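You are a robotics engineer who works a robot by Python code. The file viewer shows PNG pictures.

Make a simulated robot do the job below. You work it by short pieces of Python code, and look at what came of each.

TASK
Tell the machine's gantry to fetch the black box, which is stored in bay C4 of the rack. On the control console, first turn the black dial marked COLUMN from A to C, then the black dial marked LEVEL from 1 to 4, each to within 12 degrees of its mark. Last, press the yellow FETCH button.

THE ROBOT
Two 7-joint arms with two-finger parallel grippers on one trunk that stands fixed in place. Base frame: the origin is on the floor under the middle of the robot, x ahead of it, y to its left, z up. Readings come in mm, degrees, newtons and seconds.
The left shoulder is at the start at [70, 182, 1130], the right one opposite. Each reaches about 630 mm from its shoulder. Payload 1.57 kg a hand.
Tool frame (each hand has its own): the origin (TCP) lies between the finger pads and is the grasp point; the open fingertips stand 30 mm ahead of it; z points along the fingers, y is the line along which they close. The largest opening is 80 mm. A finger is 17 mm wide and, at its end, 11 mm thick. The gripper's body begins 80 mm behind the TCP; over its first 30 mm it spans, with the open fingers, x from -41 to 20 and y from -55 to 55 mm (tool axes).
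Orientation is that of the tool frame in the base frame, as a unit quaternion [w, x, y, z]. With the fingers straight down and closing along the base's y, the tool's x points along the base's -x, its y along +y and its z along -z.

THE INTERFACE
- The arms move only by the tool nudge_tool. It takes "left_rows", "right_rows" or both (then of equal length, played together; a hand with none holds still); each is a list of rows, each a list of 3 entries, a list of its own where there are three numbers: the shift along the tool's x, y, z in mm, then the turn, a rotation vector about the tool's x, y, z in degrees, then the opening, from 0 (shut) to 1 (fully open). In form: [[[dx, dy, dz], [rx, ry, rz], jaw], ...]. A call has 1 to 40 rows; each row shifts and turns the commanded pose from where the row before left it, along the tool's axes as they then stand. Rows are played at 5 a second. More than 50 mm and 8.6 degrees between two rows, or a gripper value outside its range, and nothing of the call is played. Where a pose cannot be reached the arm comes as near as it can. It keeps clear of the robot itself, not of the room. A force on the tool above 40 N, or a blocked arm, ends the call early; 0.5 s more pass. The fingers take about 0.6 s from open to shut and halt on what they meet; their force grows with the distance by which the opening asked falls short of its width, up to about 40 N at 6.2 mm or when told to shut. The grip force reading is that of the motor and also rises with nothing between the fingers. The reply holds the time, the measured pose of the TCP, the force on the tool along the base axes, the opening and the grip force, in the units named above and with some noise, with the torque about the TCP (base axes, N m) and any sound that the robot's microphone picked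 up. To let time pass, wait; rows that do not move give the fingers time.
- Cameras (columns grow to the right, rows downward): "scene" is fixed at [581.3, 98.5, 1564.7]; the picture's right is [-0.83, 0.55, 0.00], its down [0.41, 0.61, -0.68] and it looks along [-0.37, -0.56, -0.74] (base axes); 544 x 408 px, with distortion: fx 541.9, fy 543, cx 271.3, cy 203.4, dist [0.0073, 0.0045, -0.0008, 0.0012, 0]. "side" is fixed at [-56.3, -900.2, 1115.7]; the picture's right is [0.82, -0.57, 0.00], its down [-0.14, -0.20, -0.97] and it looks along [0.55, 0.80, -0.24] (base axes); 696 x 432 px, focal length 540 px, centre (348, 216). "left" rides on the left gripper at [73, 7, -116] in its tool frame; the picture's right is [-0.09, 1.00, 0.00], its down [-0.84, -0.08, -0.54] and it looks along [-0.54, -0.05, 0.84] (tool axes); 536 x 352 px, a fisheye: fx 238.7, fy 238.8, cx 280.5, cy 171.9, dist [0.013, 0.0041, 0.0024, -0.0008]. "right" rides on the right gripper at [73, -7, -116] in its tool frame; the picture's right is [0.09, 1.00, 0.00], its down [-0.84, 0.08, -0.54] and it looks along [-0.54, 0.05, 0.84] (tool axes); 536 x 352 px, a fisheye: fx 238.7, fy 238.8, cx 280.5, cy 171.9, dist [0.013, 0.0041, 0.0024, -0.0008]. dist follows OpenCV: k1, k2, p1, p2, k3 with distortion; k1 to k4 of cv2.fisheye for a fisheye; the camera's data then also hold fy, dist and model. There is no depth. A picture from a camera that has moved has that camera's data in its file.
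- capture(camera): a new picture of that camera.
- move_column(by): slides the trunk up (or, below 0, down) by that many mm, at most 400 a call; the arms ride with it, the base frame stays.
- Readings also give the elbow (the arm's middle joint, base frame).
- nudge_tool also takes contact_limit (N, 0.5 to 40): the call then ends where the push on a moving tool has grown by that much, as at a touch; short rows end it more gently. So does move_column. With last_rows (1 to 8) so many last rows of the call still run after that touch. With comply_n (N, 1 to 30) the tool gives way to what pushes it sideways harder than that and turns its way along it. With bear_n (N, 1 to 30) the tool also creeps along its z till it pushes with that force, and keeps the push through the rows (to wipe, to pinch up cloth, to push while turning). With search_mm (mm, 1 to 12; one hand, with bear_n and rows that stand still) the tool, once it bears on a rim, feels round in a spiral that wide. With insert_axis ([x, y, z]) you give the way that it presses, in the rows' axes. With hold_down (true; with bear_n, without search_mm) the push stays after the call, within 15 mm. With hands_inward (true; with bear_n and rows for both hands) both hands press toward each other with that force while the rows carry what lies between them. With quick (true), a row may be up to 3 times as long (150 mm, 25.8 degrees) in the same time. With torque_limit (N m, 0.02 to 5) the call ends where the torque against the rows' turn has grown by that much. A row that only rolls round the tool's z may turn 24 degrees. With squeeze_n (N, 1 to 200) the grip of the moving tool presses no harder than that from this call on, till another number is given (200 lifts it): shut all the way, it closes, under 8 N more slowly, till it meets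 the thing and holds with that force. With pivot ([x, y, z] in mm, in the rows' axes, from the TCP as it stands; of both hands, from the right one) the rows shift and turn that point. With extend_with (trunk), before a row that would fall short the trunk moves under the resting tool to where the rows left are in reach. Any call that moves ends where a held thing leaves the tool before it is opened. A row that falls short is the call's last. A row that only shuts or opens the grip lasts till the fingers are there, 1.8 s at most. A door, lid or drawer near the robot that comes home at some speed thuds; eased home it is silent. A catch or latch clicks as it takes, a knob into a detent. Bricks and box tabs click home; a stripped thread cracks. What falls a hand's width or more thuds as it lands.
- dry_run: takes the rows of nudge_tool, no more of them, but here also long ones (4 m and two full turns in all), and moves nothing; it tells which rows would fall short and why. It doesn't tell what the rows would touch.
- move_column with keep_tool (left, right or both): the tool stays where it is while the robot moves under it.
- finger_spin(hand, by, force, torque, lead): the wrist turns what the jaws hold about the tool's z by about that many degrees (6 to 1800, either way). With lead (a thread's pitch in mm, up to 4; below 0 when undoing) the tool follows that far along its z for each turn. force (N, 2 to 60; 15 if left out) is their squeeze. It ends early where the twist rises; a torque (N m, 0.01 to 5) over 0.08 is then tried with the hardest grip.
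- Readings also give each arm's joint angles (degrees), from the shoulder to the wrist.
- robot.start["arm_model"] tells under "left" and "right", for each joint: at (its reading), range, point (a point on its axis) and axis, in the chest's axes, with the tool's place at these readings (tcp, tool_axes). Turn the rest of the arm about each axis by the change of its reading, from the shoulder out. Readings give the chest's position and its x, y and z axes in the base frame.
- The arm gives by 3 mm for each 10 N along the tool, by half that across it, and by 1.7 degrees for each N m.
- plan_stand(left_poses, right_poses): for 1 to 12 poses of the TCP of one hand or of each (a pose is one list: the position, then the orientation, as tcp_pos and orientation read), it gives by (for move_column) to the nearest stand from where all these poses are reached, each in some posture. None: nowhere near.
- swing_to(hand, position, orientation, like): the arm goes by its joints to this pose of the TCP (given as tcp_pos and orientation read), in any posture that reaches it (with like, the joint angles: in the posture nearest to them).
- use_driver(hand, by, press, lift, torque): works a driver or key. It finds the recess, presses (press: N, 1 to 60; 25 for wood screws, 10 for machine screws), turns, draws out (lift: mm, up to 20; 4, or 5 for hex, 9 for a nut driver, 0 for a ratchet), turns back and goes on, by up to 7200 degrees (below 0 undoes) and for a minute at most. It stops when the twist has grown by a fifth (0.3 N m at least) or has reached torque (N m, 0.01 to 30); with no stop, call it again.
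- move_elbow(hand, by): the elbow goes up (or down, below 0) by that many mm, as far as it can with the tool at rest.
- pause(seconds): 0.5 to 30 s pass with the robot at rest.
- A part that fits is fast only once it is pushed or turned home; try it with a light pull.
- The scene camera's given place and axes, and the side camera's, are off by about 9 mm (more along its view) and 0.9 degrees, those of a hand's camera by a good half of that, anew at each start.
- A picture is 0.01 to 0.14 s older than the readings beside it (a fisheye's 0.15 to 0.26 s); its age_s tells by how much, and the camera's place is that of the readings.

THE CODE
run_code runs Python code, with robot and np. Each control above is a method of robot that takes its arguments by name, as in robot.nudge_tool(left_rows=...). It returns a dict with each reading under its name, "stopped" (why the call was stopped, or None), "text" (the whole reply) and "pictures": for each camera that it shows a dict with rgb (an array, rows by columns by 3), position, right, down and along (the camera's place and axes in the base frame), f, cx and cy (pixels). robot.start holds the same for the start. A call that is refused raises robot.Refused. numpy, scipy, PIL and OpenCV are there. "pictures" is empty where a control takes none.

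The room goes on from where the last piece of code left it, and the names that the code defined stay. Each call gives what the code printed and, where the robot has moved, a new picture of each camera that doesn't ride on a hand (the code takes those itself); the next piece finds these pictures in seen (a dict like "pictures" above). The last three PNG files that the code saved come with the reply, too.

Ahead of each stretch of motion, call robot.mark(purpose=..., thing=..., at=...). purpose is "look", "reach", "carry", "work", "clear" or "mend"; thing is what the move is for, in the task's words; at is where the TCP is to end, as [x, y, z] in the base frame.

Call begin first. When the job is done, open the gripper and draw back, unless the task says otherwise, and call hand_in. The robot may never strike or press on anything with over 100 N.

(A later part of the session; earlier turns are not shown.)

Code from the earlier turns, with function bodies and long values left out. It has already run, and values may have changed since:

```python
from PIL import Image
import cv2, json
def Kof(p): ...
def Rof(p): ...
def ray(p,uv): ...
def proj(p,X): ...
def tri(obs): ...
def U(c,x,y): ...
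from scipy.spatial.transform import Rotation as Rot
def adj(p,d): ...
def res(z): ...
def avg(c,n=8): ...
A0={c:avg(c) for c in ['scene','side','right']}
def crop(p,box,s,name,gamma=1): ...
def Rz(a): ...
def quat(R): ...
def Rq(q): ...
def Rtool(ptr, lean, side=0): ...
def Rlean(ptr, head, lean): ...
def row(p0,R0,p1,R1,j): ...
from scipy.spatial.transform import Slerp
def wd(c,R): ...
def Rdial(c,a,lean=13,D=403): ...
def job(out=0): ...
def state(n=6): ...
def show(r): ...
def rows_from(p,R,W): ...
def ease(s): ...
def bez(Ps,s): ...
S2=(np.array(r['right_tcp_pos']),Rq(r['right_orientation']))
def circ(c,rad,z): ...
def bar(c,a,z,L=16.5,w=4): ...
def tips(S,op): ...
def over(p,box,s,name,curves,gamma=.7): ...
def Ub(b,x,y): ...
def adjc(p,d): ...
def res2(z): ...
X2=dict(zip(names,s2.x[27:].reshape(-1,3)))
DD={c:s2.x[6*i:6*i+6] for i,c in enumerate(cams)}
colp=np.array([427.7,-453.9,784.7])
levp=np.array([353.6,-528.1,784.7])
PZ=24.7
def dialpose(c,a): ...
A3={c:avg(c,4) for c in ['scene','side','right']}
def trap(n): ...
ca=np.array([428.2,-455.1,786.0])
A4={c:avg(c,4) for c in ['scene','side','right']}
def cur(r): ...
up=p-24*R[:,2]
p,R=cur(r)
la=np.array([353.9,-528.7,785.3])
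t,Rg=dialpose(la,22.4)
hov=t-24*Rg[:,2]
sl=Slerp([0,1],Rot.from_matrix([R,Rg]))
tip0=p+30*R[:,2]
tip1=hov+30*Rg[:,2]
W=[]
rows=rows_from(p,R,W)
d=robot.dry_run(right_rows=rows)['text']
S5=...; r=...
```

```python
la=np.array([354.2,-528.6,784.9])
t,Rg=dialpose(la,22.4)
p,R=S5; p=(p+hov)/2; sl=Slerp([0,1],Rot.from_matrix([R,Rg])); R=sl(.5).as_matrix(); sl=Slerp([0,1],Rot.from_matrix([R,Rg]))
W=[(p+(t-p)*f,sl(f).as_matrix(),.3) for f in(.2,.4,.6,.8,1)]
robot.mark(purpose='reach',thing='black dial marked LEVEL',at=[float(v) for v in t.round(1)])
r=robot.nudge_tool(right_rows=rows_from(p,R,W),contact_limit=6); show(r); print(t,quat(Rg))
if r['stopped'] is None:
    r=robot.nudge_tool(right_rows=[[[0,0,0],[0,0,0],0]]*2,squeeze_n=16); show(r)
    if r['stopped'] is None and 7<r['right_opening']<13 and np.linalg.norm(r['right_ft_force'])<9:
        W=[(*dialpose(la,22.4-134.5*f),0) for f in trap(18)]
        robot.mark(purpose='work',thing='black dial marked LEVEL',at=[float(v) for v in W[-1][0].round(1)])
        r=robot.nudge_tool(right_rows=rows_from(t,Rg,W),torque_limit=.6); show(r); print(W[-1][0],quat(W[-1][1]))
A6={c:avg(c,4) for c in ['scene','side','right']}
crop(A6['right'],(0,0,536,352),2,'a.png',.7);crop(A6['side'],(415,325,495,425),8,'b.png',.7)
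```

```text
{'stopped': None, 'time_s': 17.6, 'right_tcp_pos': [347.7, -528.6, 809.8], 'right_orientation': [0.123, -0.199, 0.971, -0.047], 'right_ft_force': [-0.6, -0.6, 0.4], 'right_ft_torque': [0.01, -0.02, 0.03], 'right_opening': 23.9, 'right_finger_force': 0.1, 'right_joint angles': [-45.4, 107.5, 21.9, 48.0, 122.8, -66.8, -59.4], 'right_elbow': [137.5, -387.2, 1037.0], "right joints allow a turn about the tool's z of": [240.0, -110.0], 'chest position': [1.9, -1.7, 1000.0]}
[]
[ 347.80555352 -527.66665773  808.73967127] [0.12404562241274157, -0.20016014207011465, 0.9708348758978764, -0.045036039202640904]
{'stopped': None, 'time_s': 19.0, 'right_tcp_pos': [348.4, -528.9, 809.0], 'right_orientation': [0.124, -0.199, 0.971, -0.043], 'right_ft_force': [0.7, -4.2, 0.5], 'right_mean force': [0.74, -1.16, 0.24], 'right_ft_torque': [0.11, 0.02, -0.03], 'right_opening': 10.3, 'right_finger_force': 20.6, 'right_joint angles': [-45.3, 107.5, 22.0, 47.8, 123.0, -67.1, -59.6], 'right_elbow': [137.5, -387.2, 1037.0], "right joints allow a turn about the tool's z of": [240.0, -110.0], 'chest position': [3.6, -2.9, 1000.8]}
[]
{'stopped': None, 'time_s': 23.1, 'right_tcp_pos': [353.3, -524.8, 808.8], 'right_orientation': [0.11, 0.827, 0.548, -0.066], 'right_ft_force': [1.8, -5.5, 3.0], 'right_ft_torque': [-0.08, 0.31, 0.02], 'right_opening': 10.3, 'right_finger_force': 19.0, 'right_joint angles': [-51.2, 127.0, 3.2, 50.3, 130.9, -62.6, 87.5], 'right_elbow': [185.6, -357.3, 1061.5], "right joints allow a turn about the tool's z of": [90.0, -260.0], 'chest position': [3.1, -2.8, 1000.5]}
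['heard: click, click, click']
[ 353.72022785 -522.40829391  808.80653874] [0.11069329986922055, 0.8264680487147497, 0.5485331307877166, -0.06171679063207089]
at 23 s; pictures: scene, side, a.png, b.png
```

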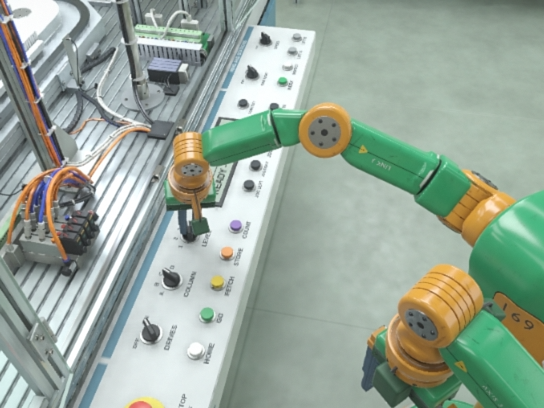

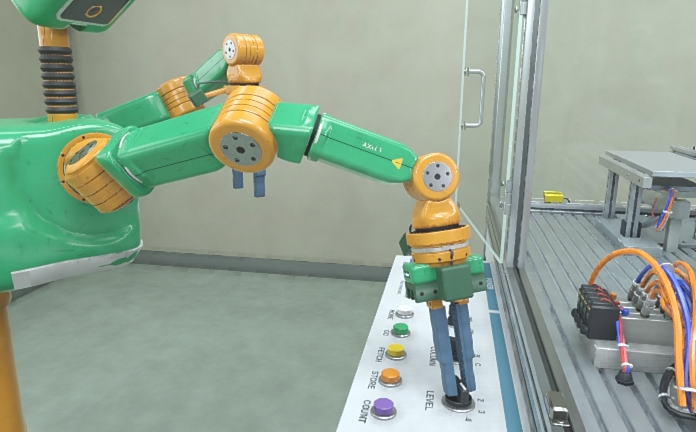

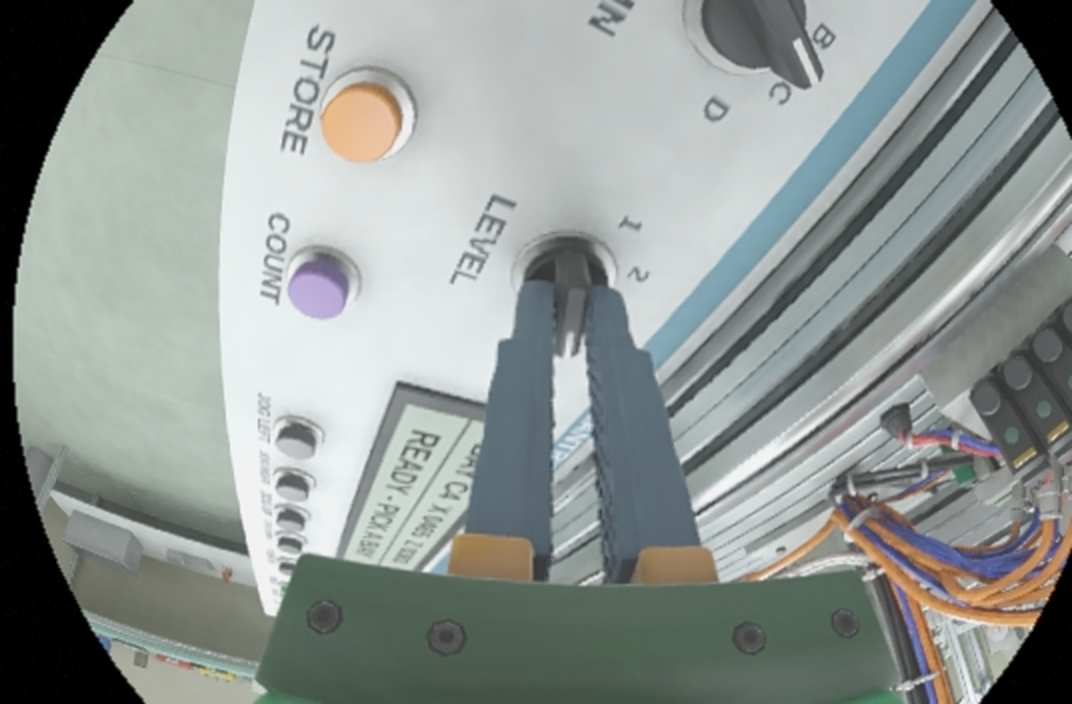

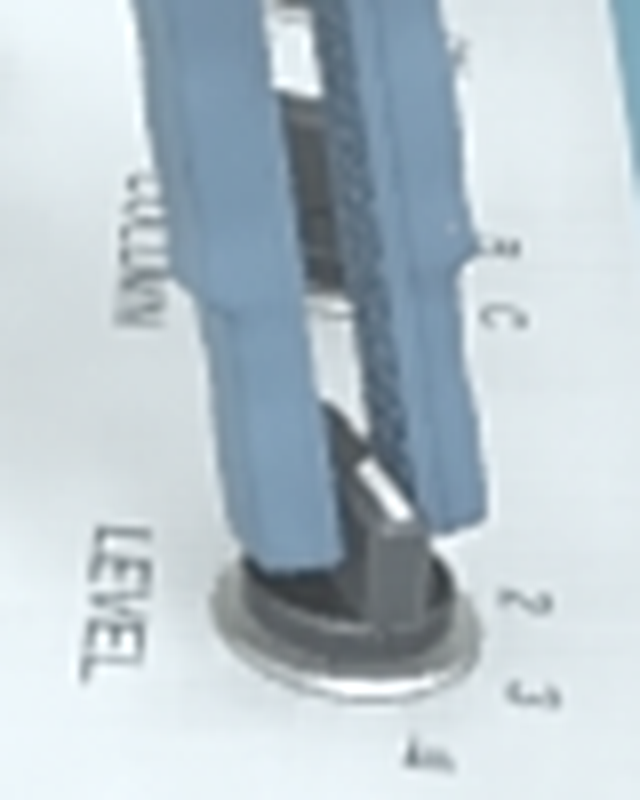

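```python
p,R=cur(r)
up=p-24*R[:,2]
robot.mark(purpose='clear',thing='black dial marked LEVEL',at=[float(v) for v in up.round(1)])
r=robot.nudge_tool(right_rows=[[[0,0,0],[0,0,0],.3],[[0,0,-9],[0,0,0],.3],[[0,0,-15],[0,0,0],.3]]); show(r)
p,R=cur(r)
fet=np.array([364.0,-405.2,776.7]); Rf=Rtool(-112,0)
sl=Slerp([0,1],Rot.from_matrix([R,Rf]))
tip0=p+30*R[:,2]; tip1=fet+[0,0,14]
W=[];n=7
for i in range(1,n+1):
    f=ease(i/n); Rn=sl(f).as_matrix(); W.append((bez([tip0,tip0+[0,25,18],tip1+[0,-10,28],tip1],f)-30*Rn[:,2],Rn,.3 if i<3 else 0))
rows=rows_from(p,R,W); d=robot.dry_run(right_rows=rows+[[[0,0,22],[0,0,0],0]])['text']; print(d,max(np.linalg.norm(x[0]) for x in rows))
if r['stopped'] is None and d.startswith('every'):
    robot.mark(purpose='reach',thing='yellow FETCH button',at=[float(v) for v in W[-1][0].round(1)])
    r=robot.nudge_tool(right_rows=rows); show(r); print(W[-1][0],quat(Rf))
    S7=cur(r); A7={c:avg(c,6) for c in ['scene','side','right']}
    cu=[bar(levp,-112.6,790.5,15.5,3.8),bar(colp,-67.6,790.5,15.5,3.8),circ(fet,11,776.7)]+tips(S7,r['right_opening'])
    over(adjc(A7['right'],DD['right']),(200,60,470,290),4,'a.png',cu)
    over(adjc(A7['side'],DD['side']),(365,305,495,425),8,'b.png',cu)
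    over(adjc(A7['scene'],DD['scene']),(145,210,245,305),9,'c.png',cu)
```

```text
{'stopped': None, 'time_s': 25.2, 'right_tcp_pos': [355.0, -517.3, 833.2], 'right_orientation': [0.112, 0.827, 0.548, -0.063], 'right_ft_force': [0.0, -1.1, -1.6], 'right_ft_torque': [0.02, 0.02, 0.01], 'right_opening': 23.9, 'right_finger_force': 0.0, 'right_joint angles': [-44.6, 127.9, 1.2, 53.5, 129.1, -65.1, 89.3], 'right_elbow': [180.0, -354.0, 1081.8], "right joints allow a turn about the tool's z of": [90.0, -260.0], 'chest position': [2.7, -1.9, 1000.8]}
[]
every row is in reach 30.91006503216977
{'stopped': None, 'time_s': 26.9, 'right_tcp_pos': [361.9, -402.1, 821.7], 'right_orientation': [0.0, 0.829, 0.559, -0.001], 'right_ft_force': [0.8, -0.2, -0.1], 'right_ft_torque': [0.01, -0.02, 0.0], 'right_opening': 0.0, 'right_finger_force': 0.1, 'right_joint angles': [-37.7, 129.3, 5.2, 73.4, 133.6, -67.1, 101.8], 'right_elbow': [174.8, -349.3, 1098.0], "right joints allow a turn about the tool's z of": [80.0, -280.0], 'chest position': [2.7, -1.9, 1000.8]}
[]
[ 364.  -405.2  820.7] [0.0, 0.8290375725550417, 0.5591929034707468, 0.0]
at 27 s; pictures: scene, side, a.png, b.png, c.png
```

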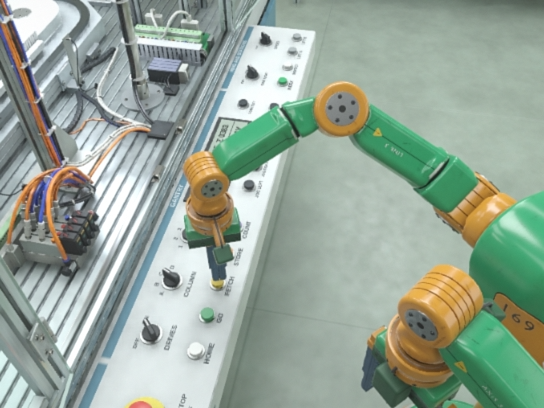

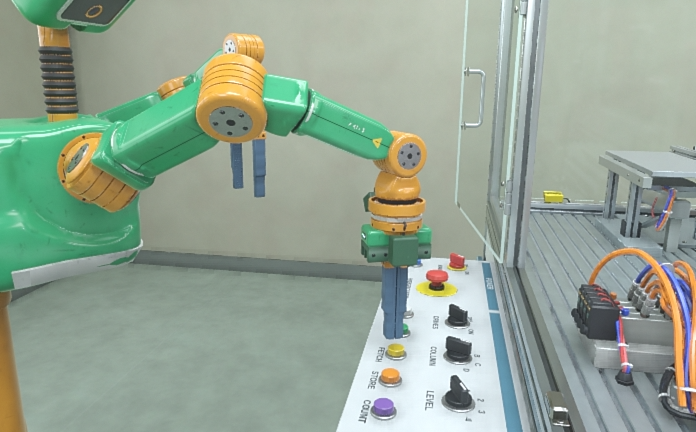

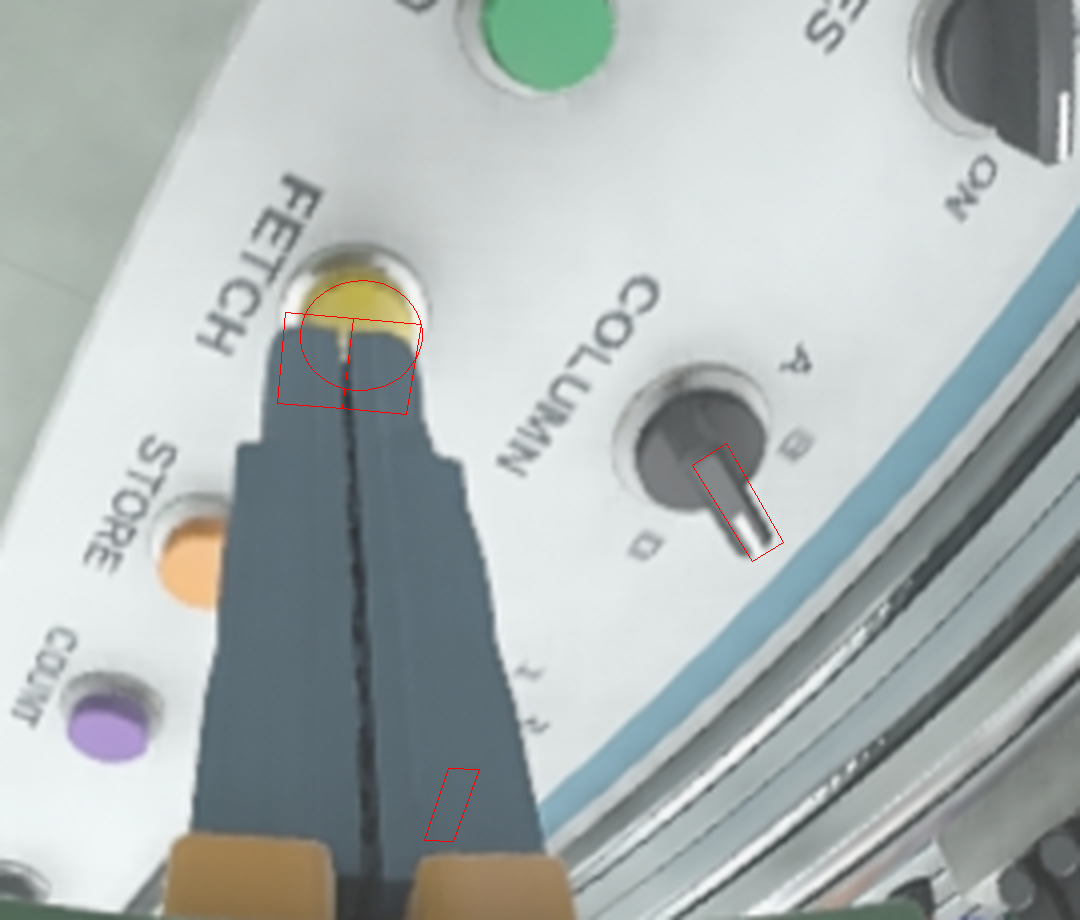

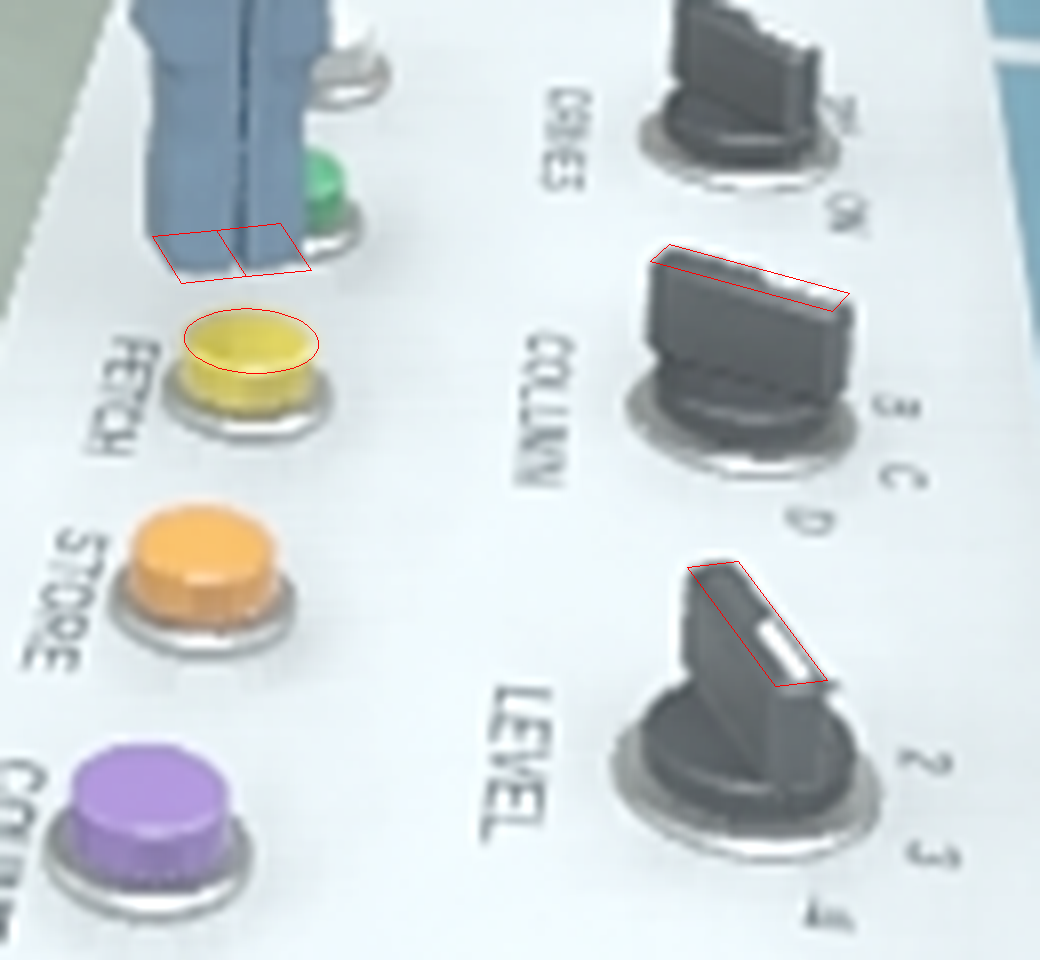

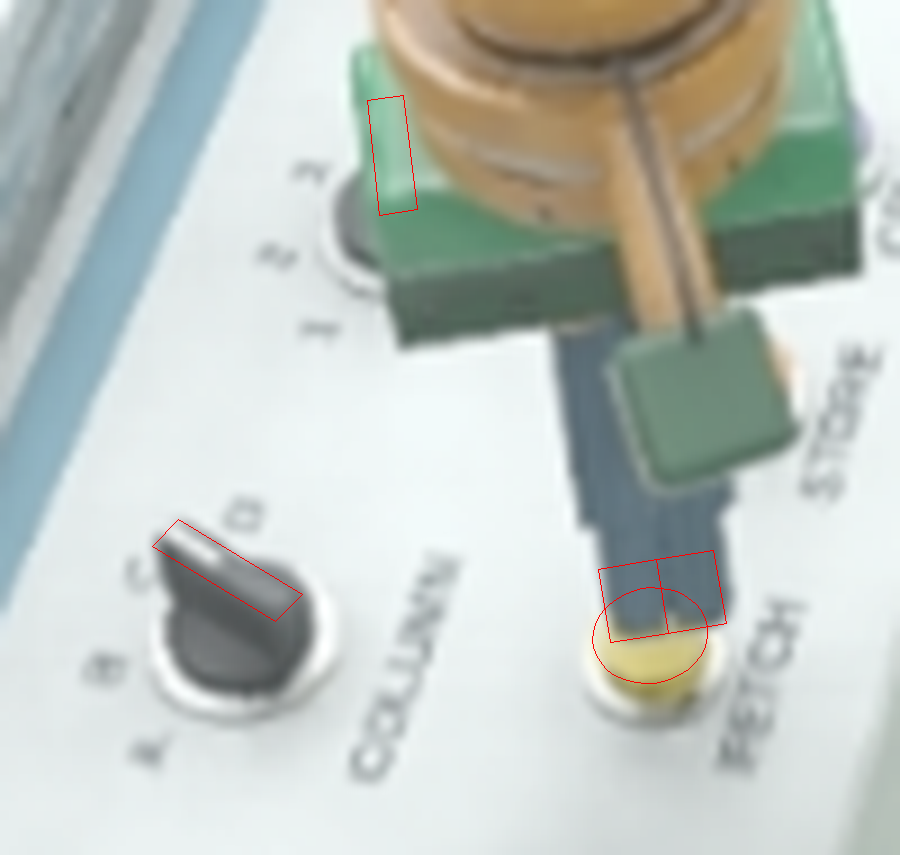

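```python
p,R=S7
tx=np.array([363.7,-404.8]); zs=[816,811,808.5,807,805.5,804,802.5,801,799.5,798,796.5,795]
W=[(np.r_[p[:2]+(tx-p[:2])*min(1,(i+1)/2),z],Rf,0) for i,z in enumerate(zs)]
robot.mark(purpose='work',thing='yellow FETCH button',at=[363.7,-404.8,802.0])
r=robot.nudge_tool(right_rows=rows_from(p,Rf,W),contact_limit=12); show(r)
A8={c:avg(c,4) for c in ['side','right']}
cu=[circ(fet,11,776.7)]+tips(cur(r),0)
over(adjc(A8['side'],DD['side']),(365,315,435,395),11,'b.png',cu); crop(A8['right'],(0,0,536,352),2,'a.png')
```

```text
{'stopped': "stopped in row 10 (right hand): the force on the tool changed by as much as was asked; the commanded pose now lies on the row's line, as far along as the tool got", 'time_s': 29.5, 'right_tcp_pos': [364.1, -407.8, 803.6], 'right_orientation': [0.0, 0.829, 0.559, -0.001], 'right_ft_force': [0.8, -0.7, 1.9], 'right_ft_torque': [-0.04, 0.0, 0.0], 'right_opening': 0.0, 'right_finger_force': 0.0, 'right_joint angles': [-42.5, 128.4, 6.8, 71.3, 133.6, -64.8, 100.6], 'right_elbow': [179.1, -351.5, 1085.1], "right joints allow a turn about the tool's z of": [80.0, -280.0], 'chest position': [2.3, -1.7, 1000.7]}
['heard: click', "stopped in row 10 (right hand): the force on the tool changed by as much as was asked; the commanded pose now lies on the row's line, as far along as the tool got"]
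at 30 s; pictures: scene, side, b.png, a.png
```

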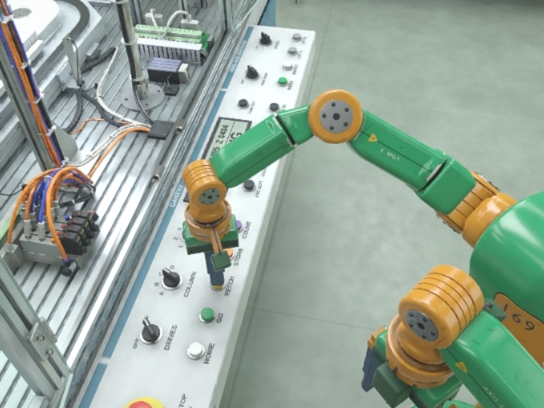

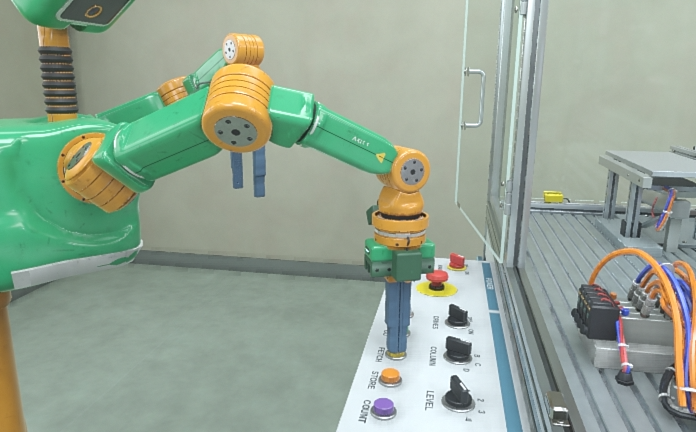

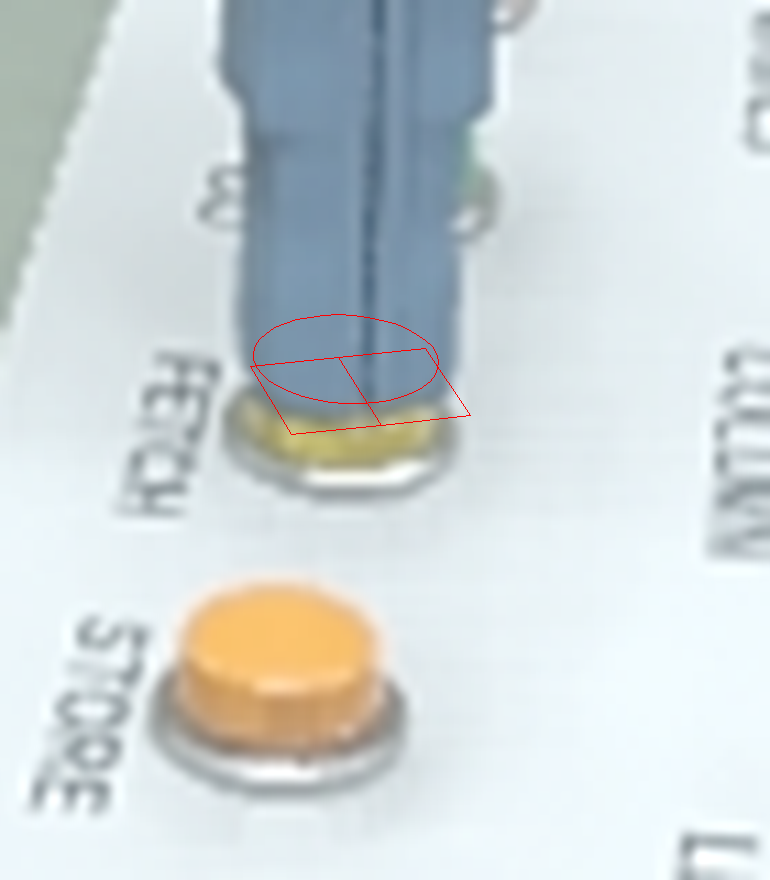

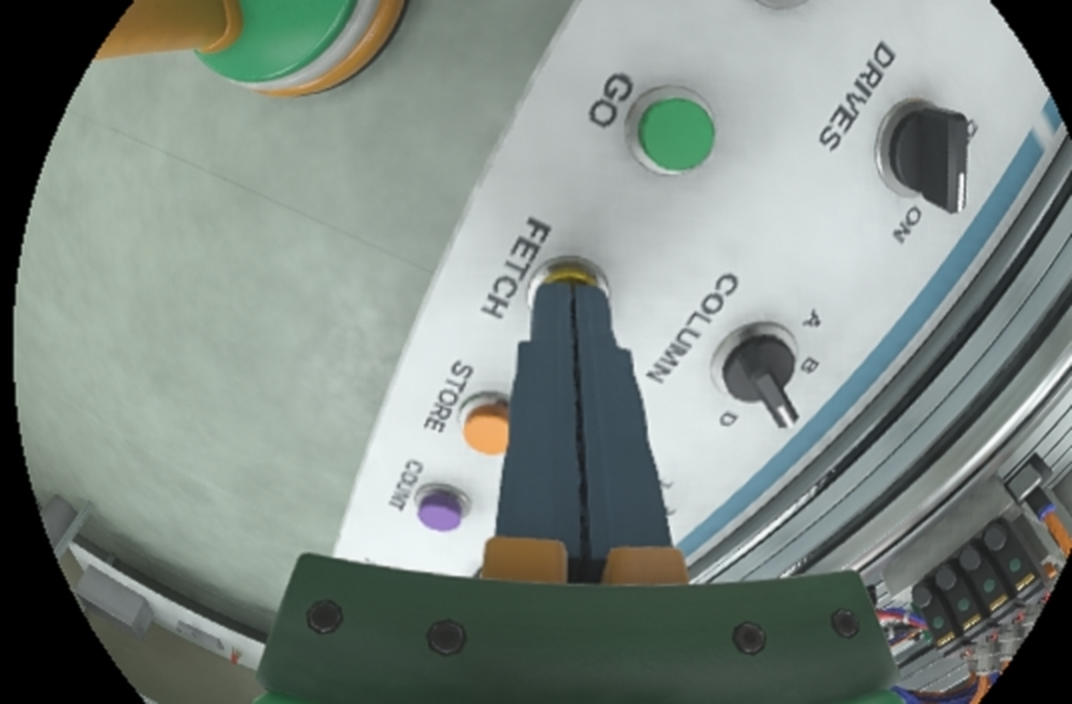

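```python
p,R=cur(r); end=np.array([305.,-335,925]); n=7
W=[(bez([p,p+[0,0,80],end],ease(i/n)),R,0 if i<3 else min(1,(i-2)/3)) for i in range(1,n+1)]
robot.mark(purpose='clear',thing='yellow FETCH button',at=[float(v) for v in end])
r=robot.nudge_tool(right_rows=rows_from(p,R,W)); show(r)
A9={c:avg(c,6) for c in ['scene','side','right']}
def rect(p,z,name=None,sc=3):
    e1=np.array([-.707,-.707,0]);e2=np.array([-.707,.707,0]);o=np.array([colp[0],colp[1],z])
    u,v=np.meshgrid(np.arange(-150,400,1/sc),np.arange(-60,120,1/sc))
    uv=proj(p,o+u.reshape(-1,1)*e1+v.reshape(-1,1)*e2).reshape(*u.shape,2).astype(np.float32)
    return cv2.remap(p['rgb'],uv[...,0],uv[...,1],cv2.INTER_CUBIC)
ps=adjc(A9['scene'],DD['scene'])
Image.fromarray(np.vstack([rect(adjc(A0['scene'],DD['scene']),765),rect(ps,765),rect(ps,790.5)])).save('a.png')
for k,c in(('C',colp),('4',levp)): print(k,np.degrees(np.arctan2(*(X2[k]-c)[1::-1])).round(1))
cu=[bar(levp,-112.6,790.5,15.5,3.8),bar(colp,-67.6,790.5,15.5,3.8)]
over(ps,(135,210,250,365),6,'b.png',cu)
```

```text
{'stopped': None, 'time_s': 31.8, 'right_tcp_pos': [304.5, -334.3, 924.4], 'right_orientation': [0.001, 0.829, 0.559, 0.001], 'right_ft_force': [0.0, -0.4, -0.6], 'right_ft_torque': [0.01, -0.01, 0.01], 'right_opening': 80.2, 'right_finger_force': 0.1, 'right_joint angles': [-2.3, 131.6, 2.4, 99.0, 131.0, -83.3, 120.4], 'right_elbow': [97.8, -342.2, 1143.5], "right joints allow a turn about the tool's z of": [60.0, -300.0], 'chest position': [2.3, -1.6, 1001.1]}
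[]
C -72.8
4 -115.3
at 32 s; pictures: scene, side, a.png, b.png
```

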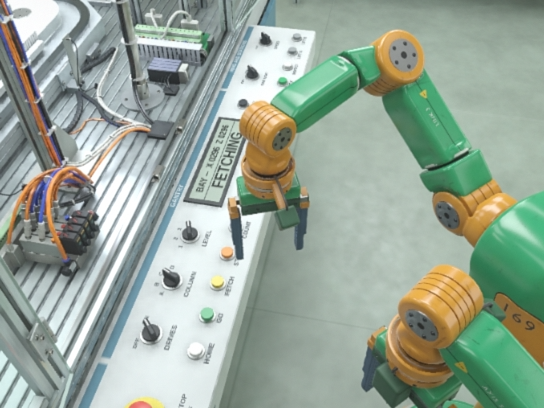

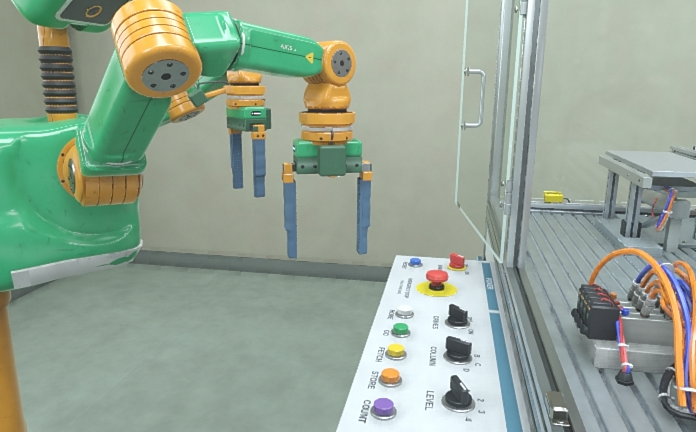

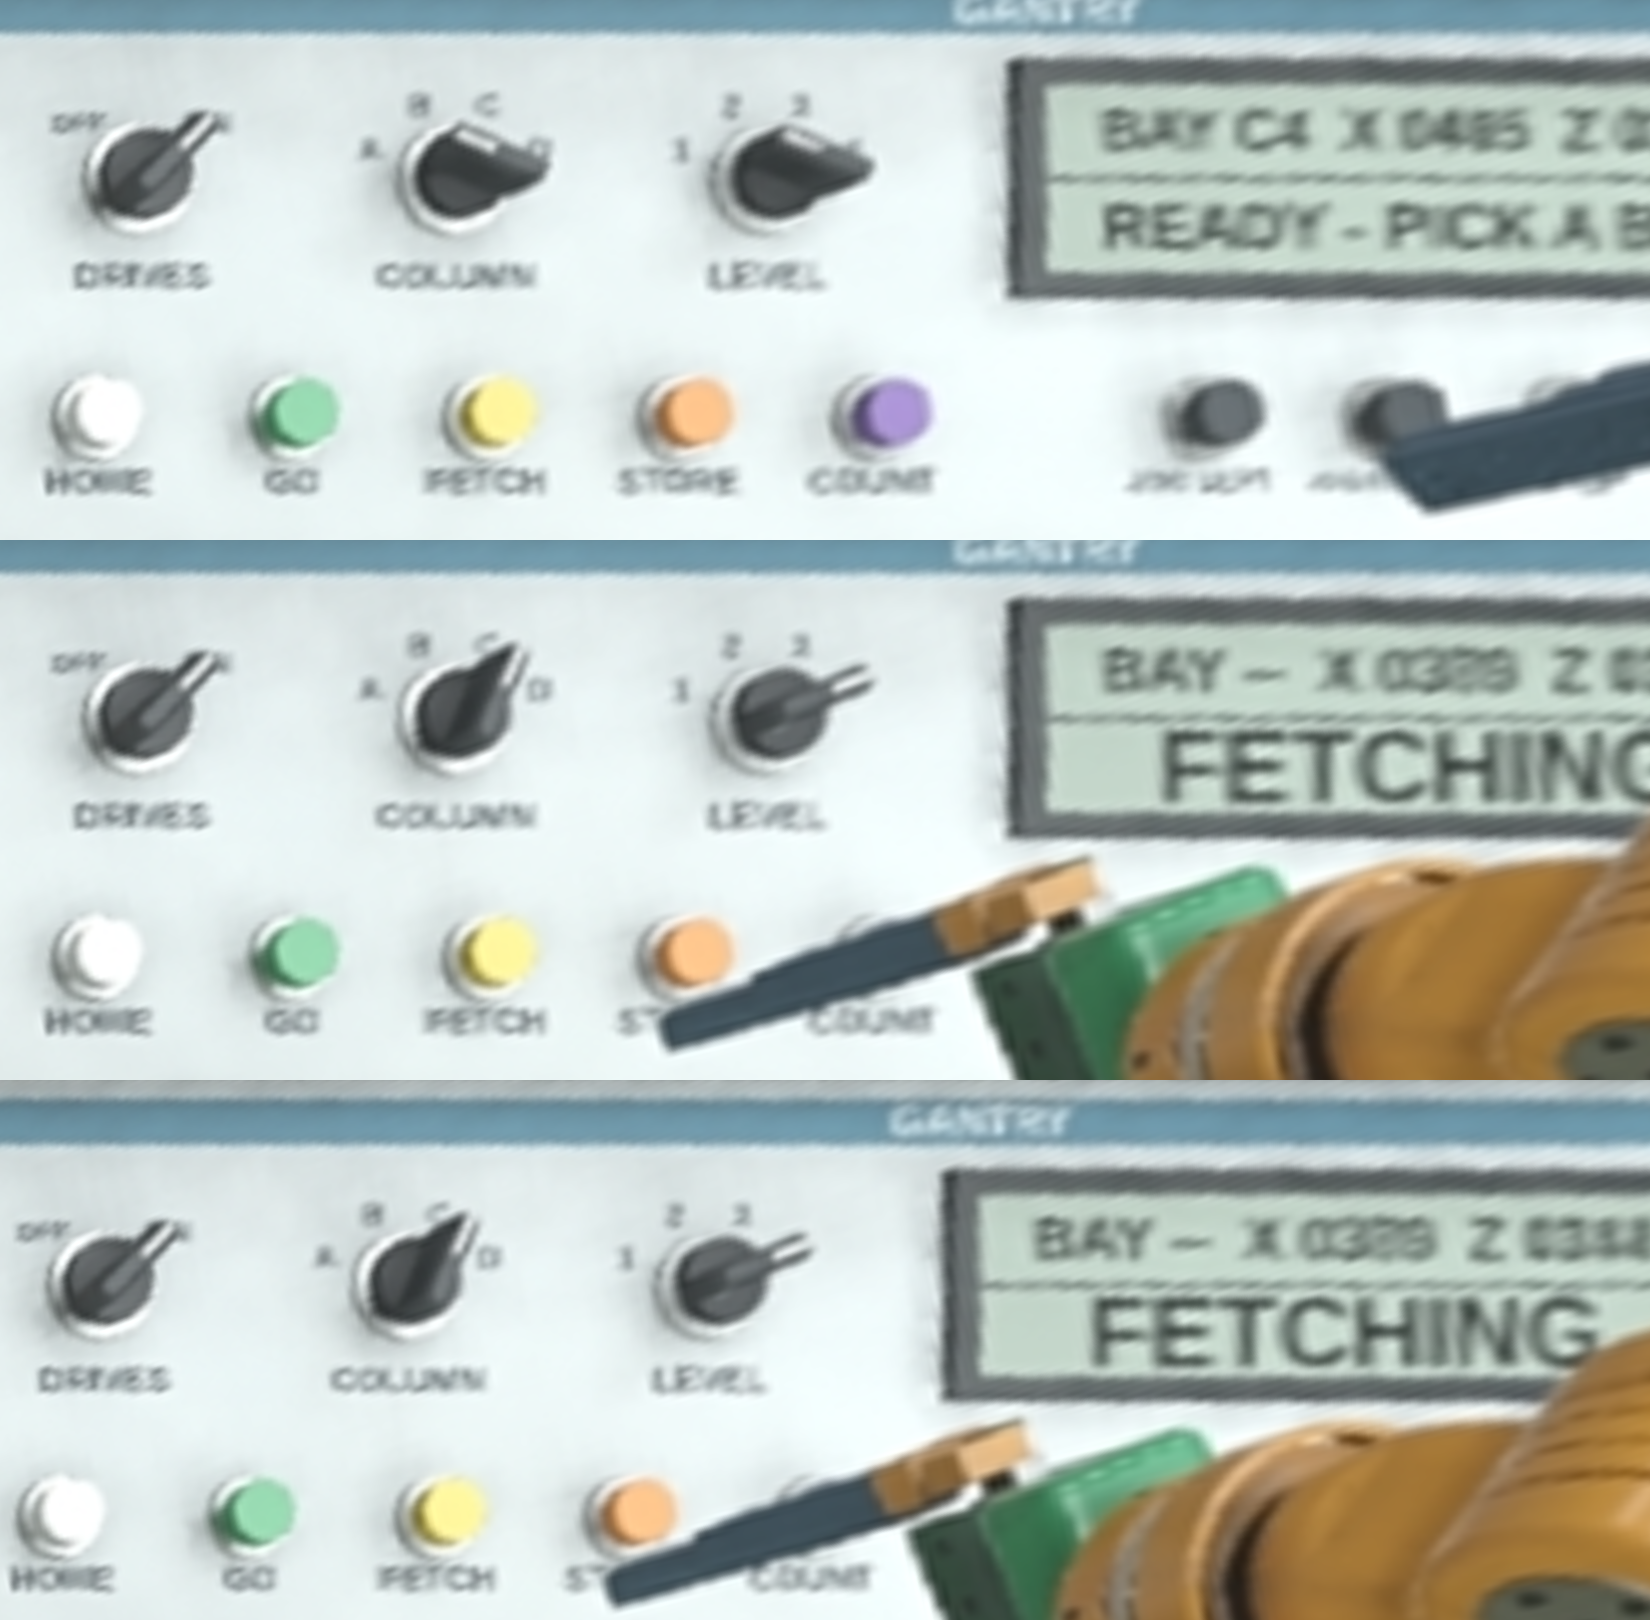

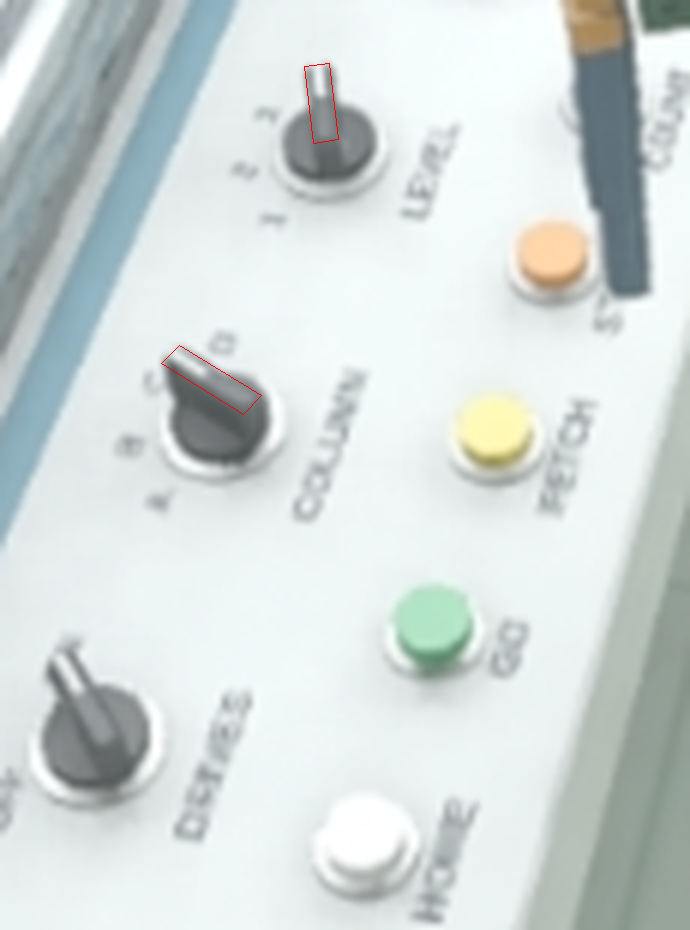

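Request:
hand_in()

```text
Handed in.
```

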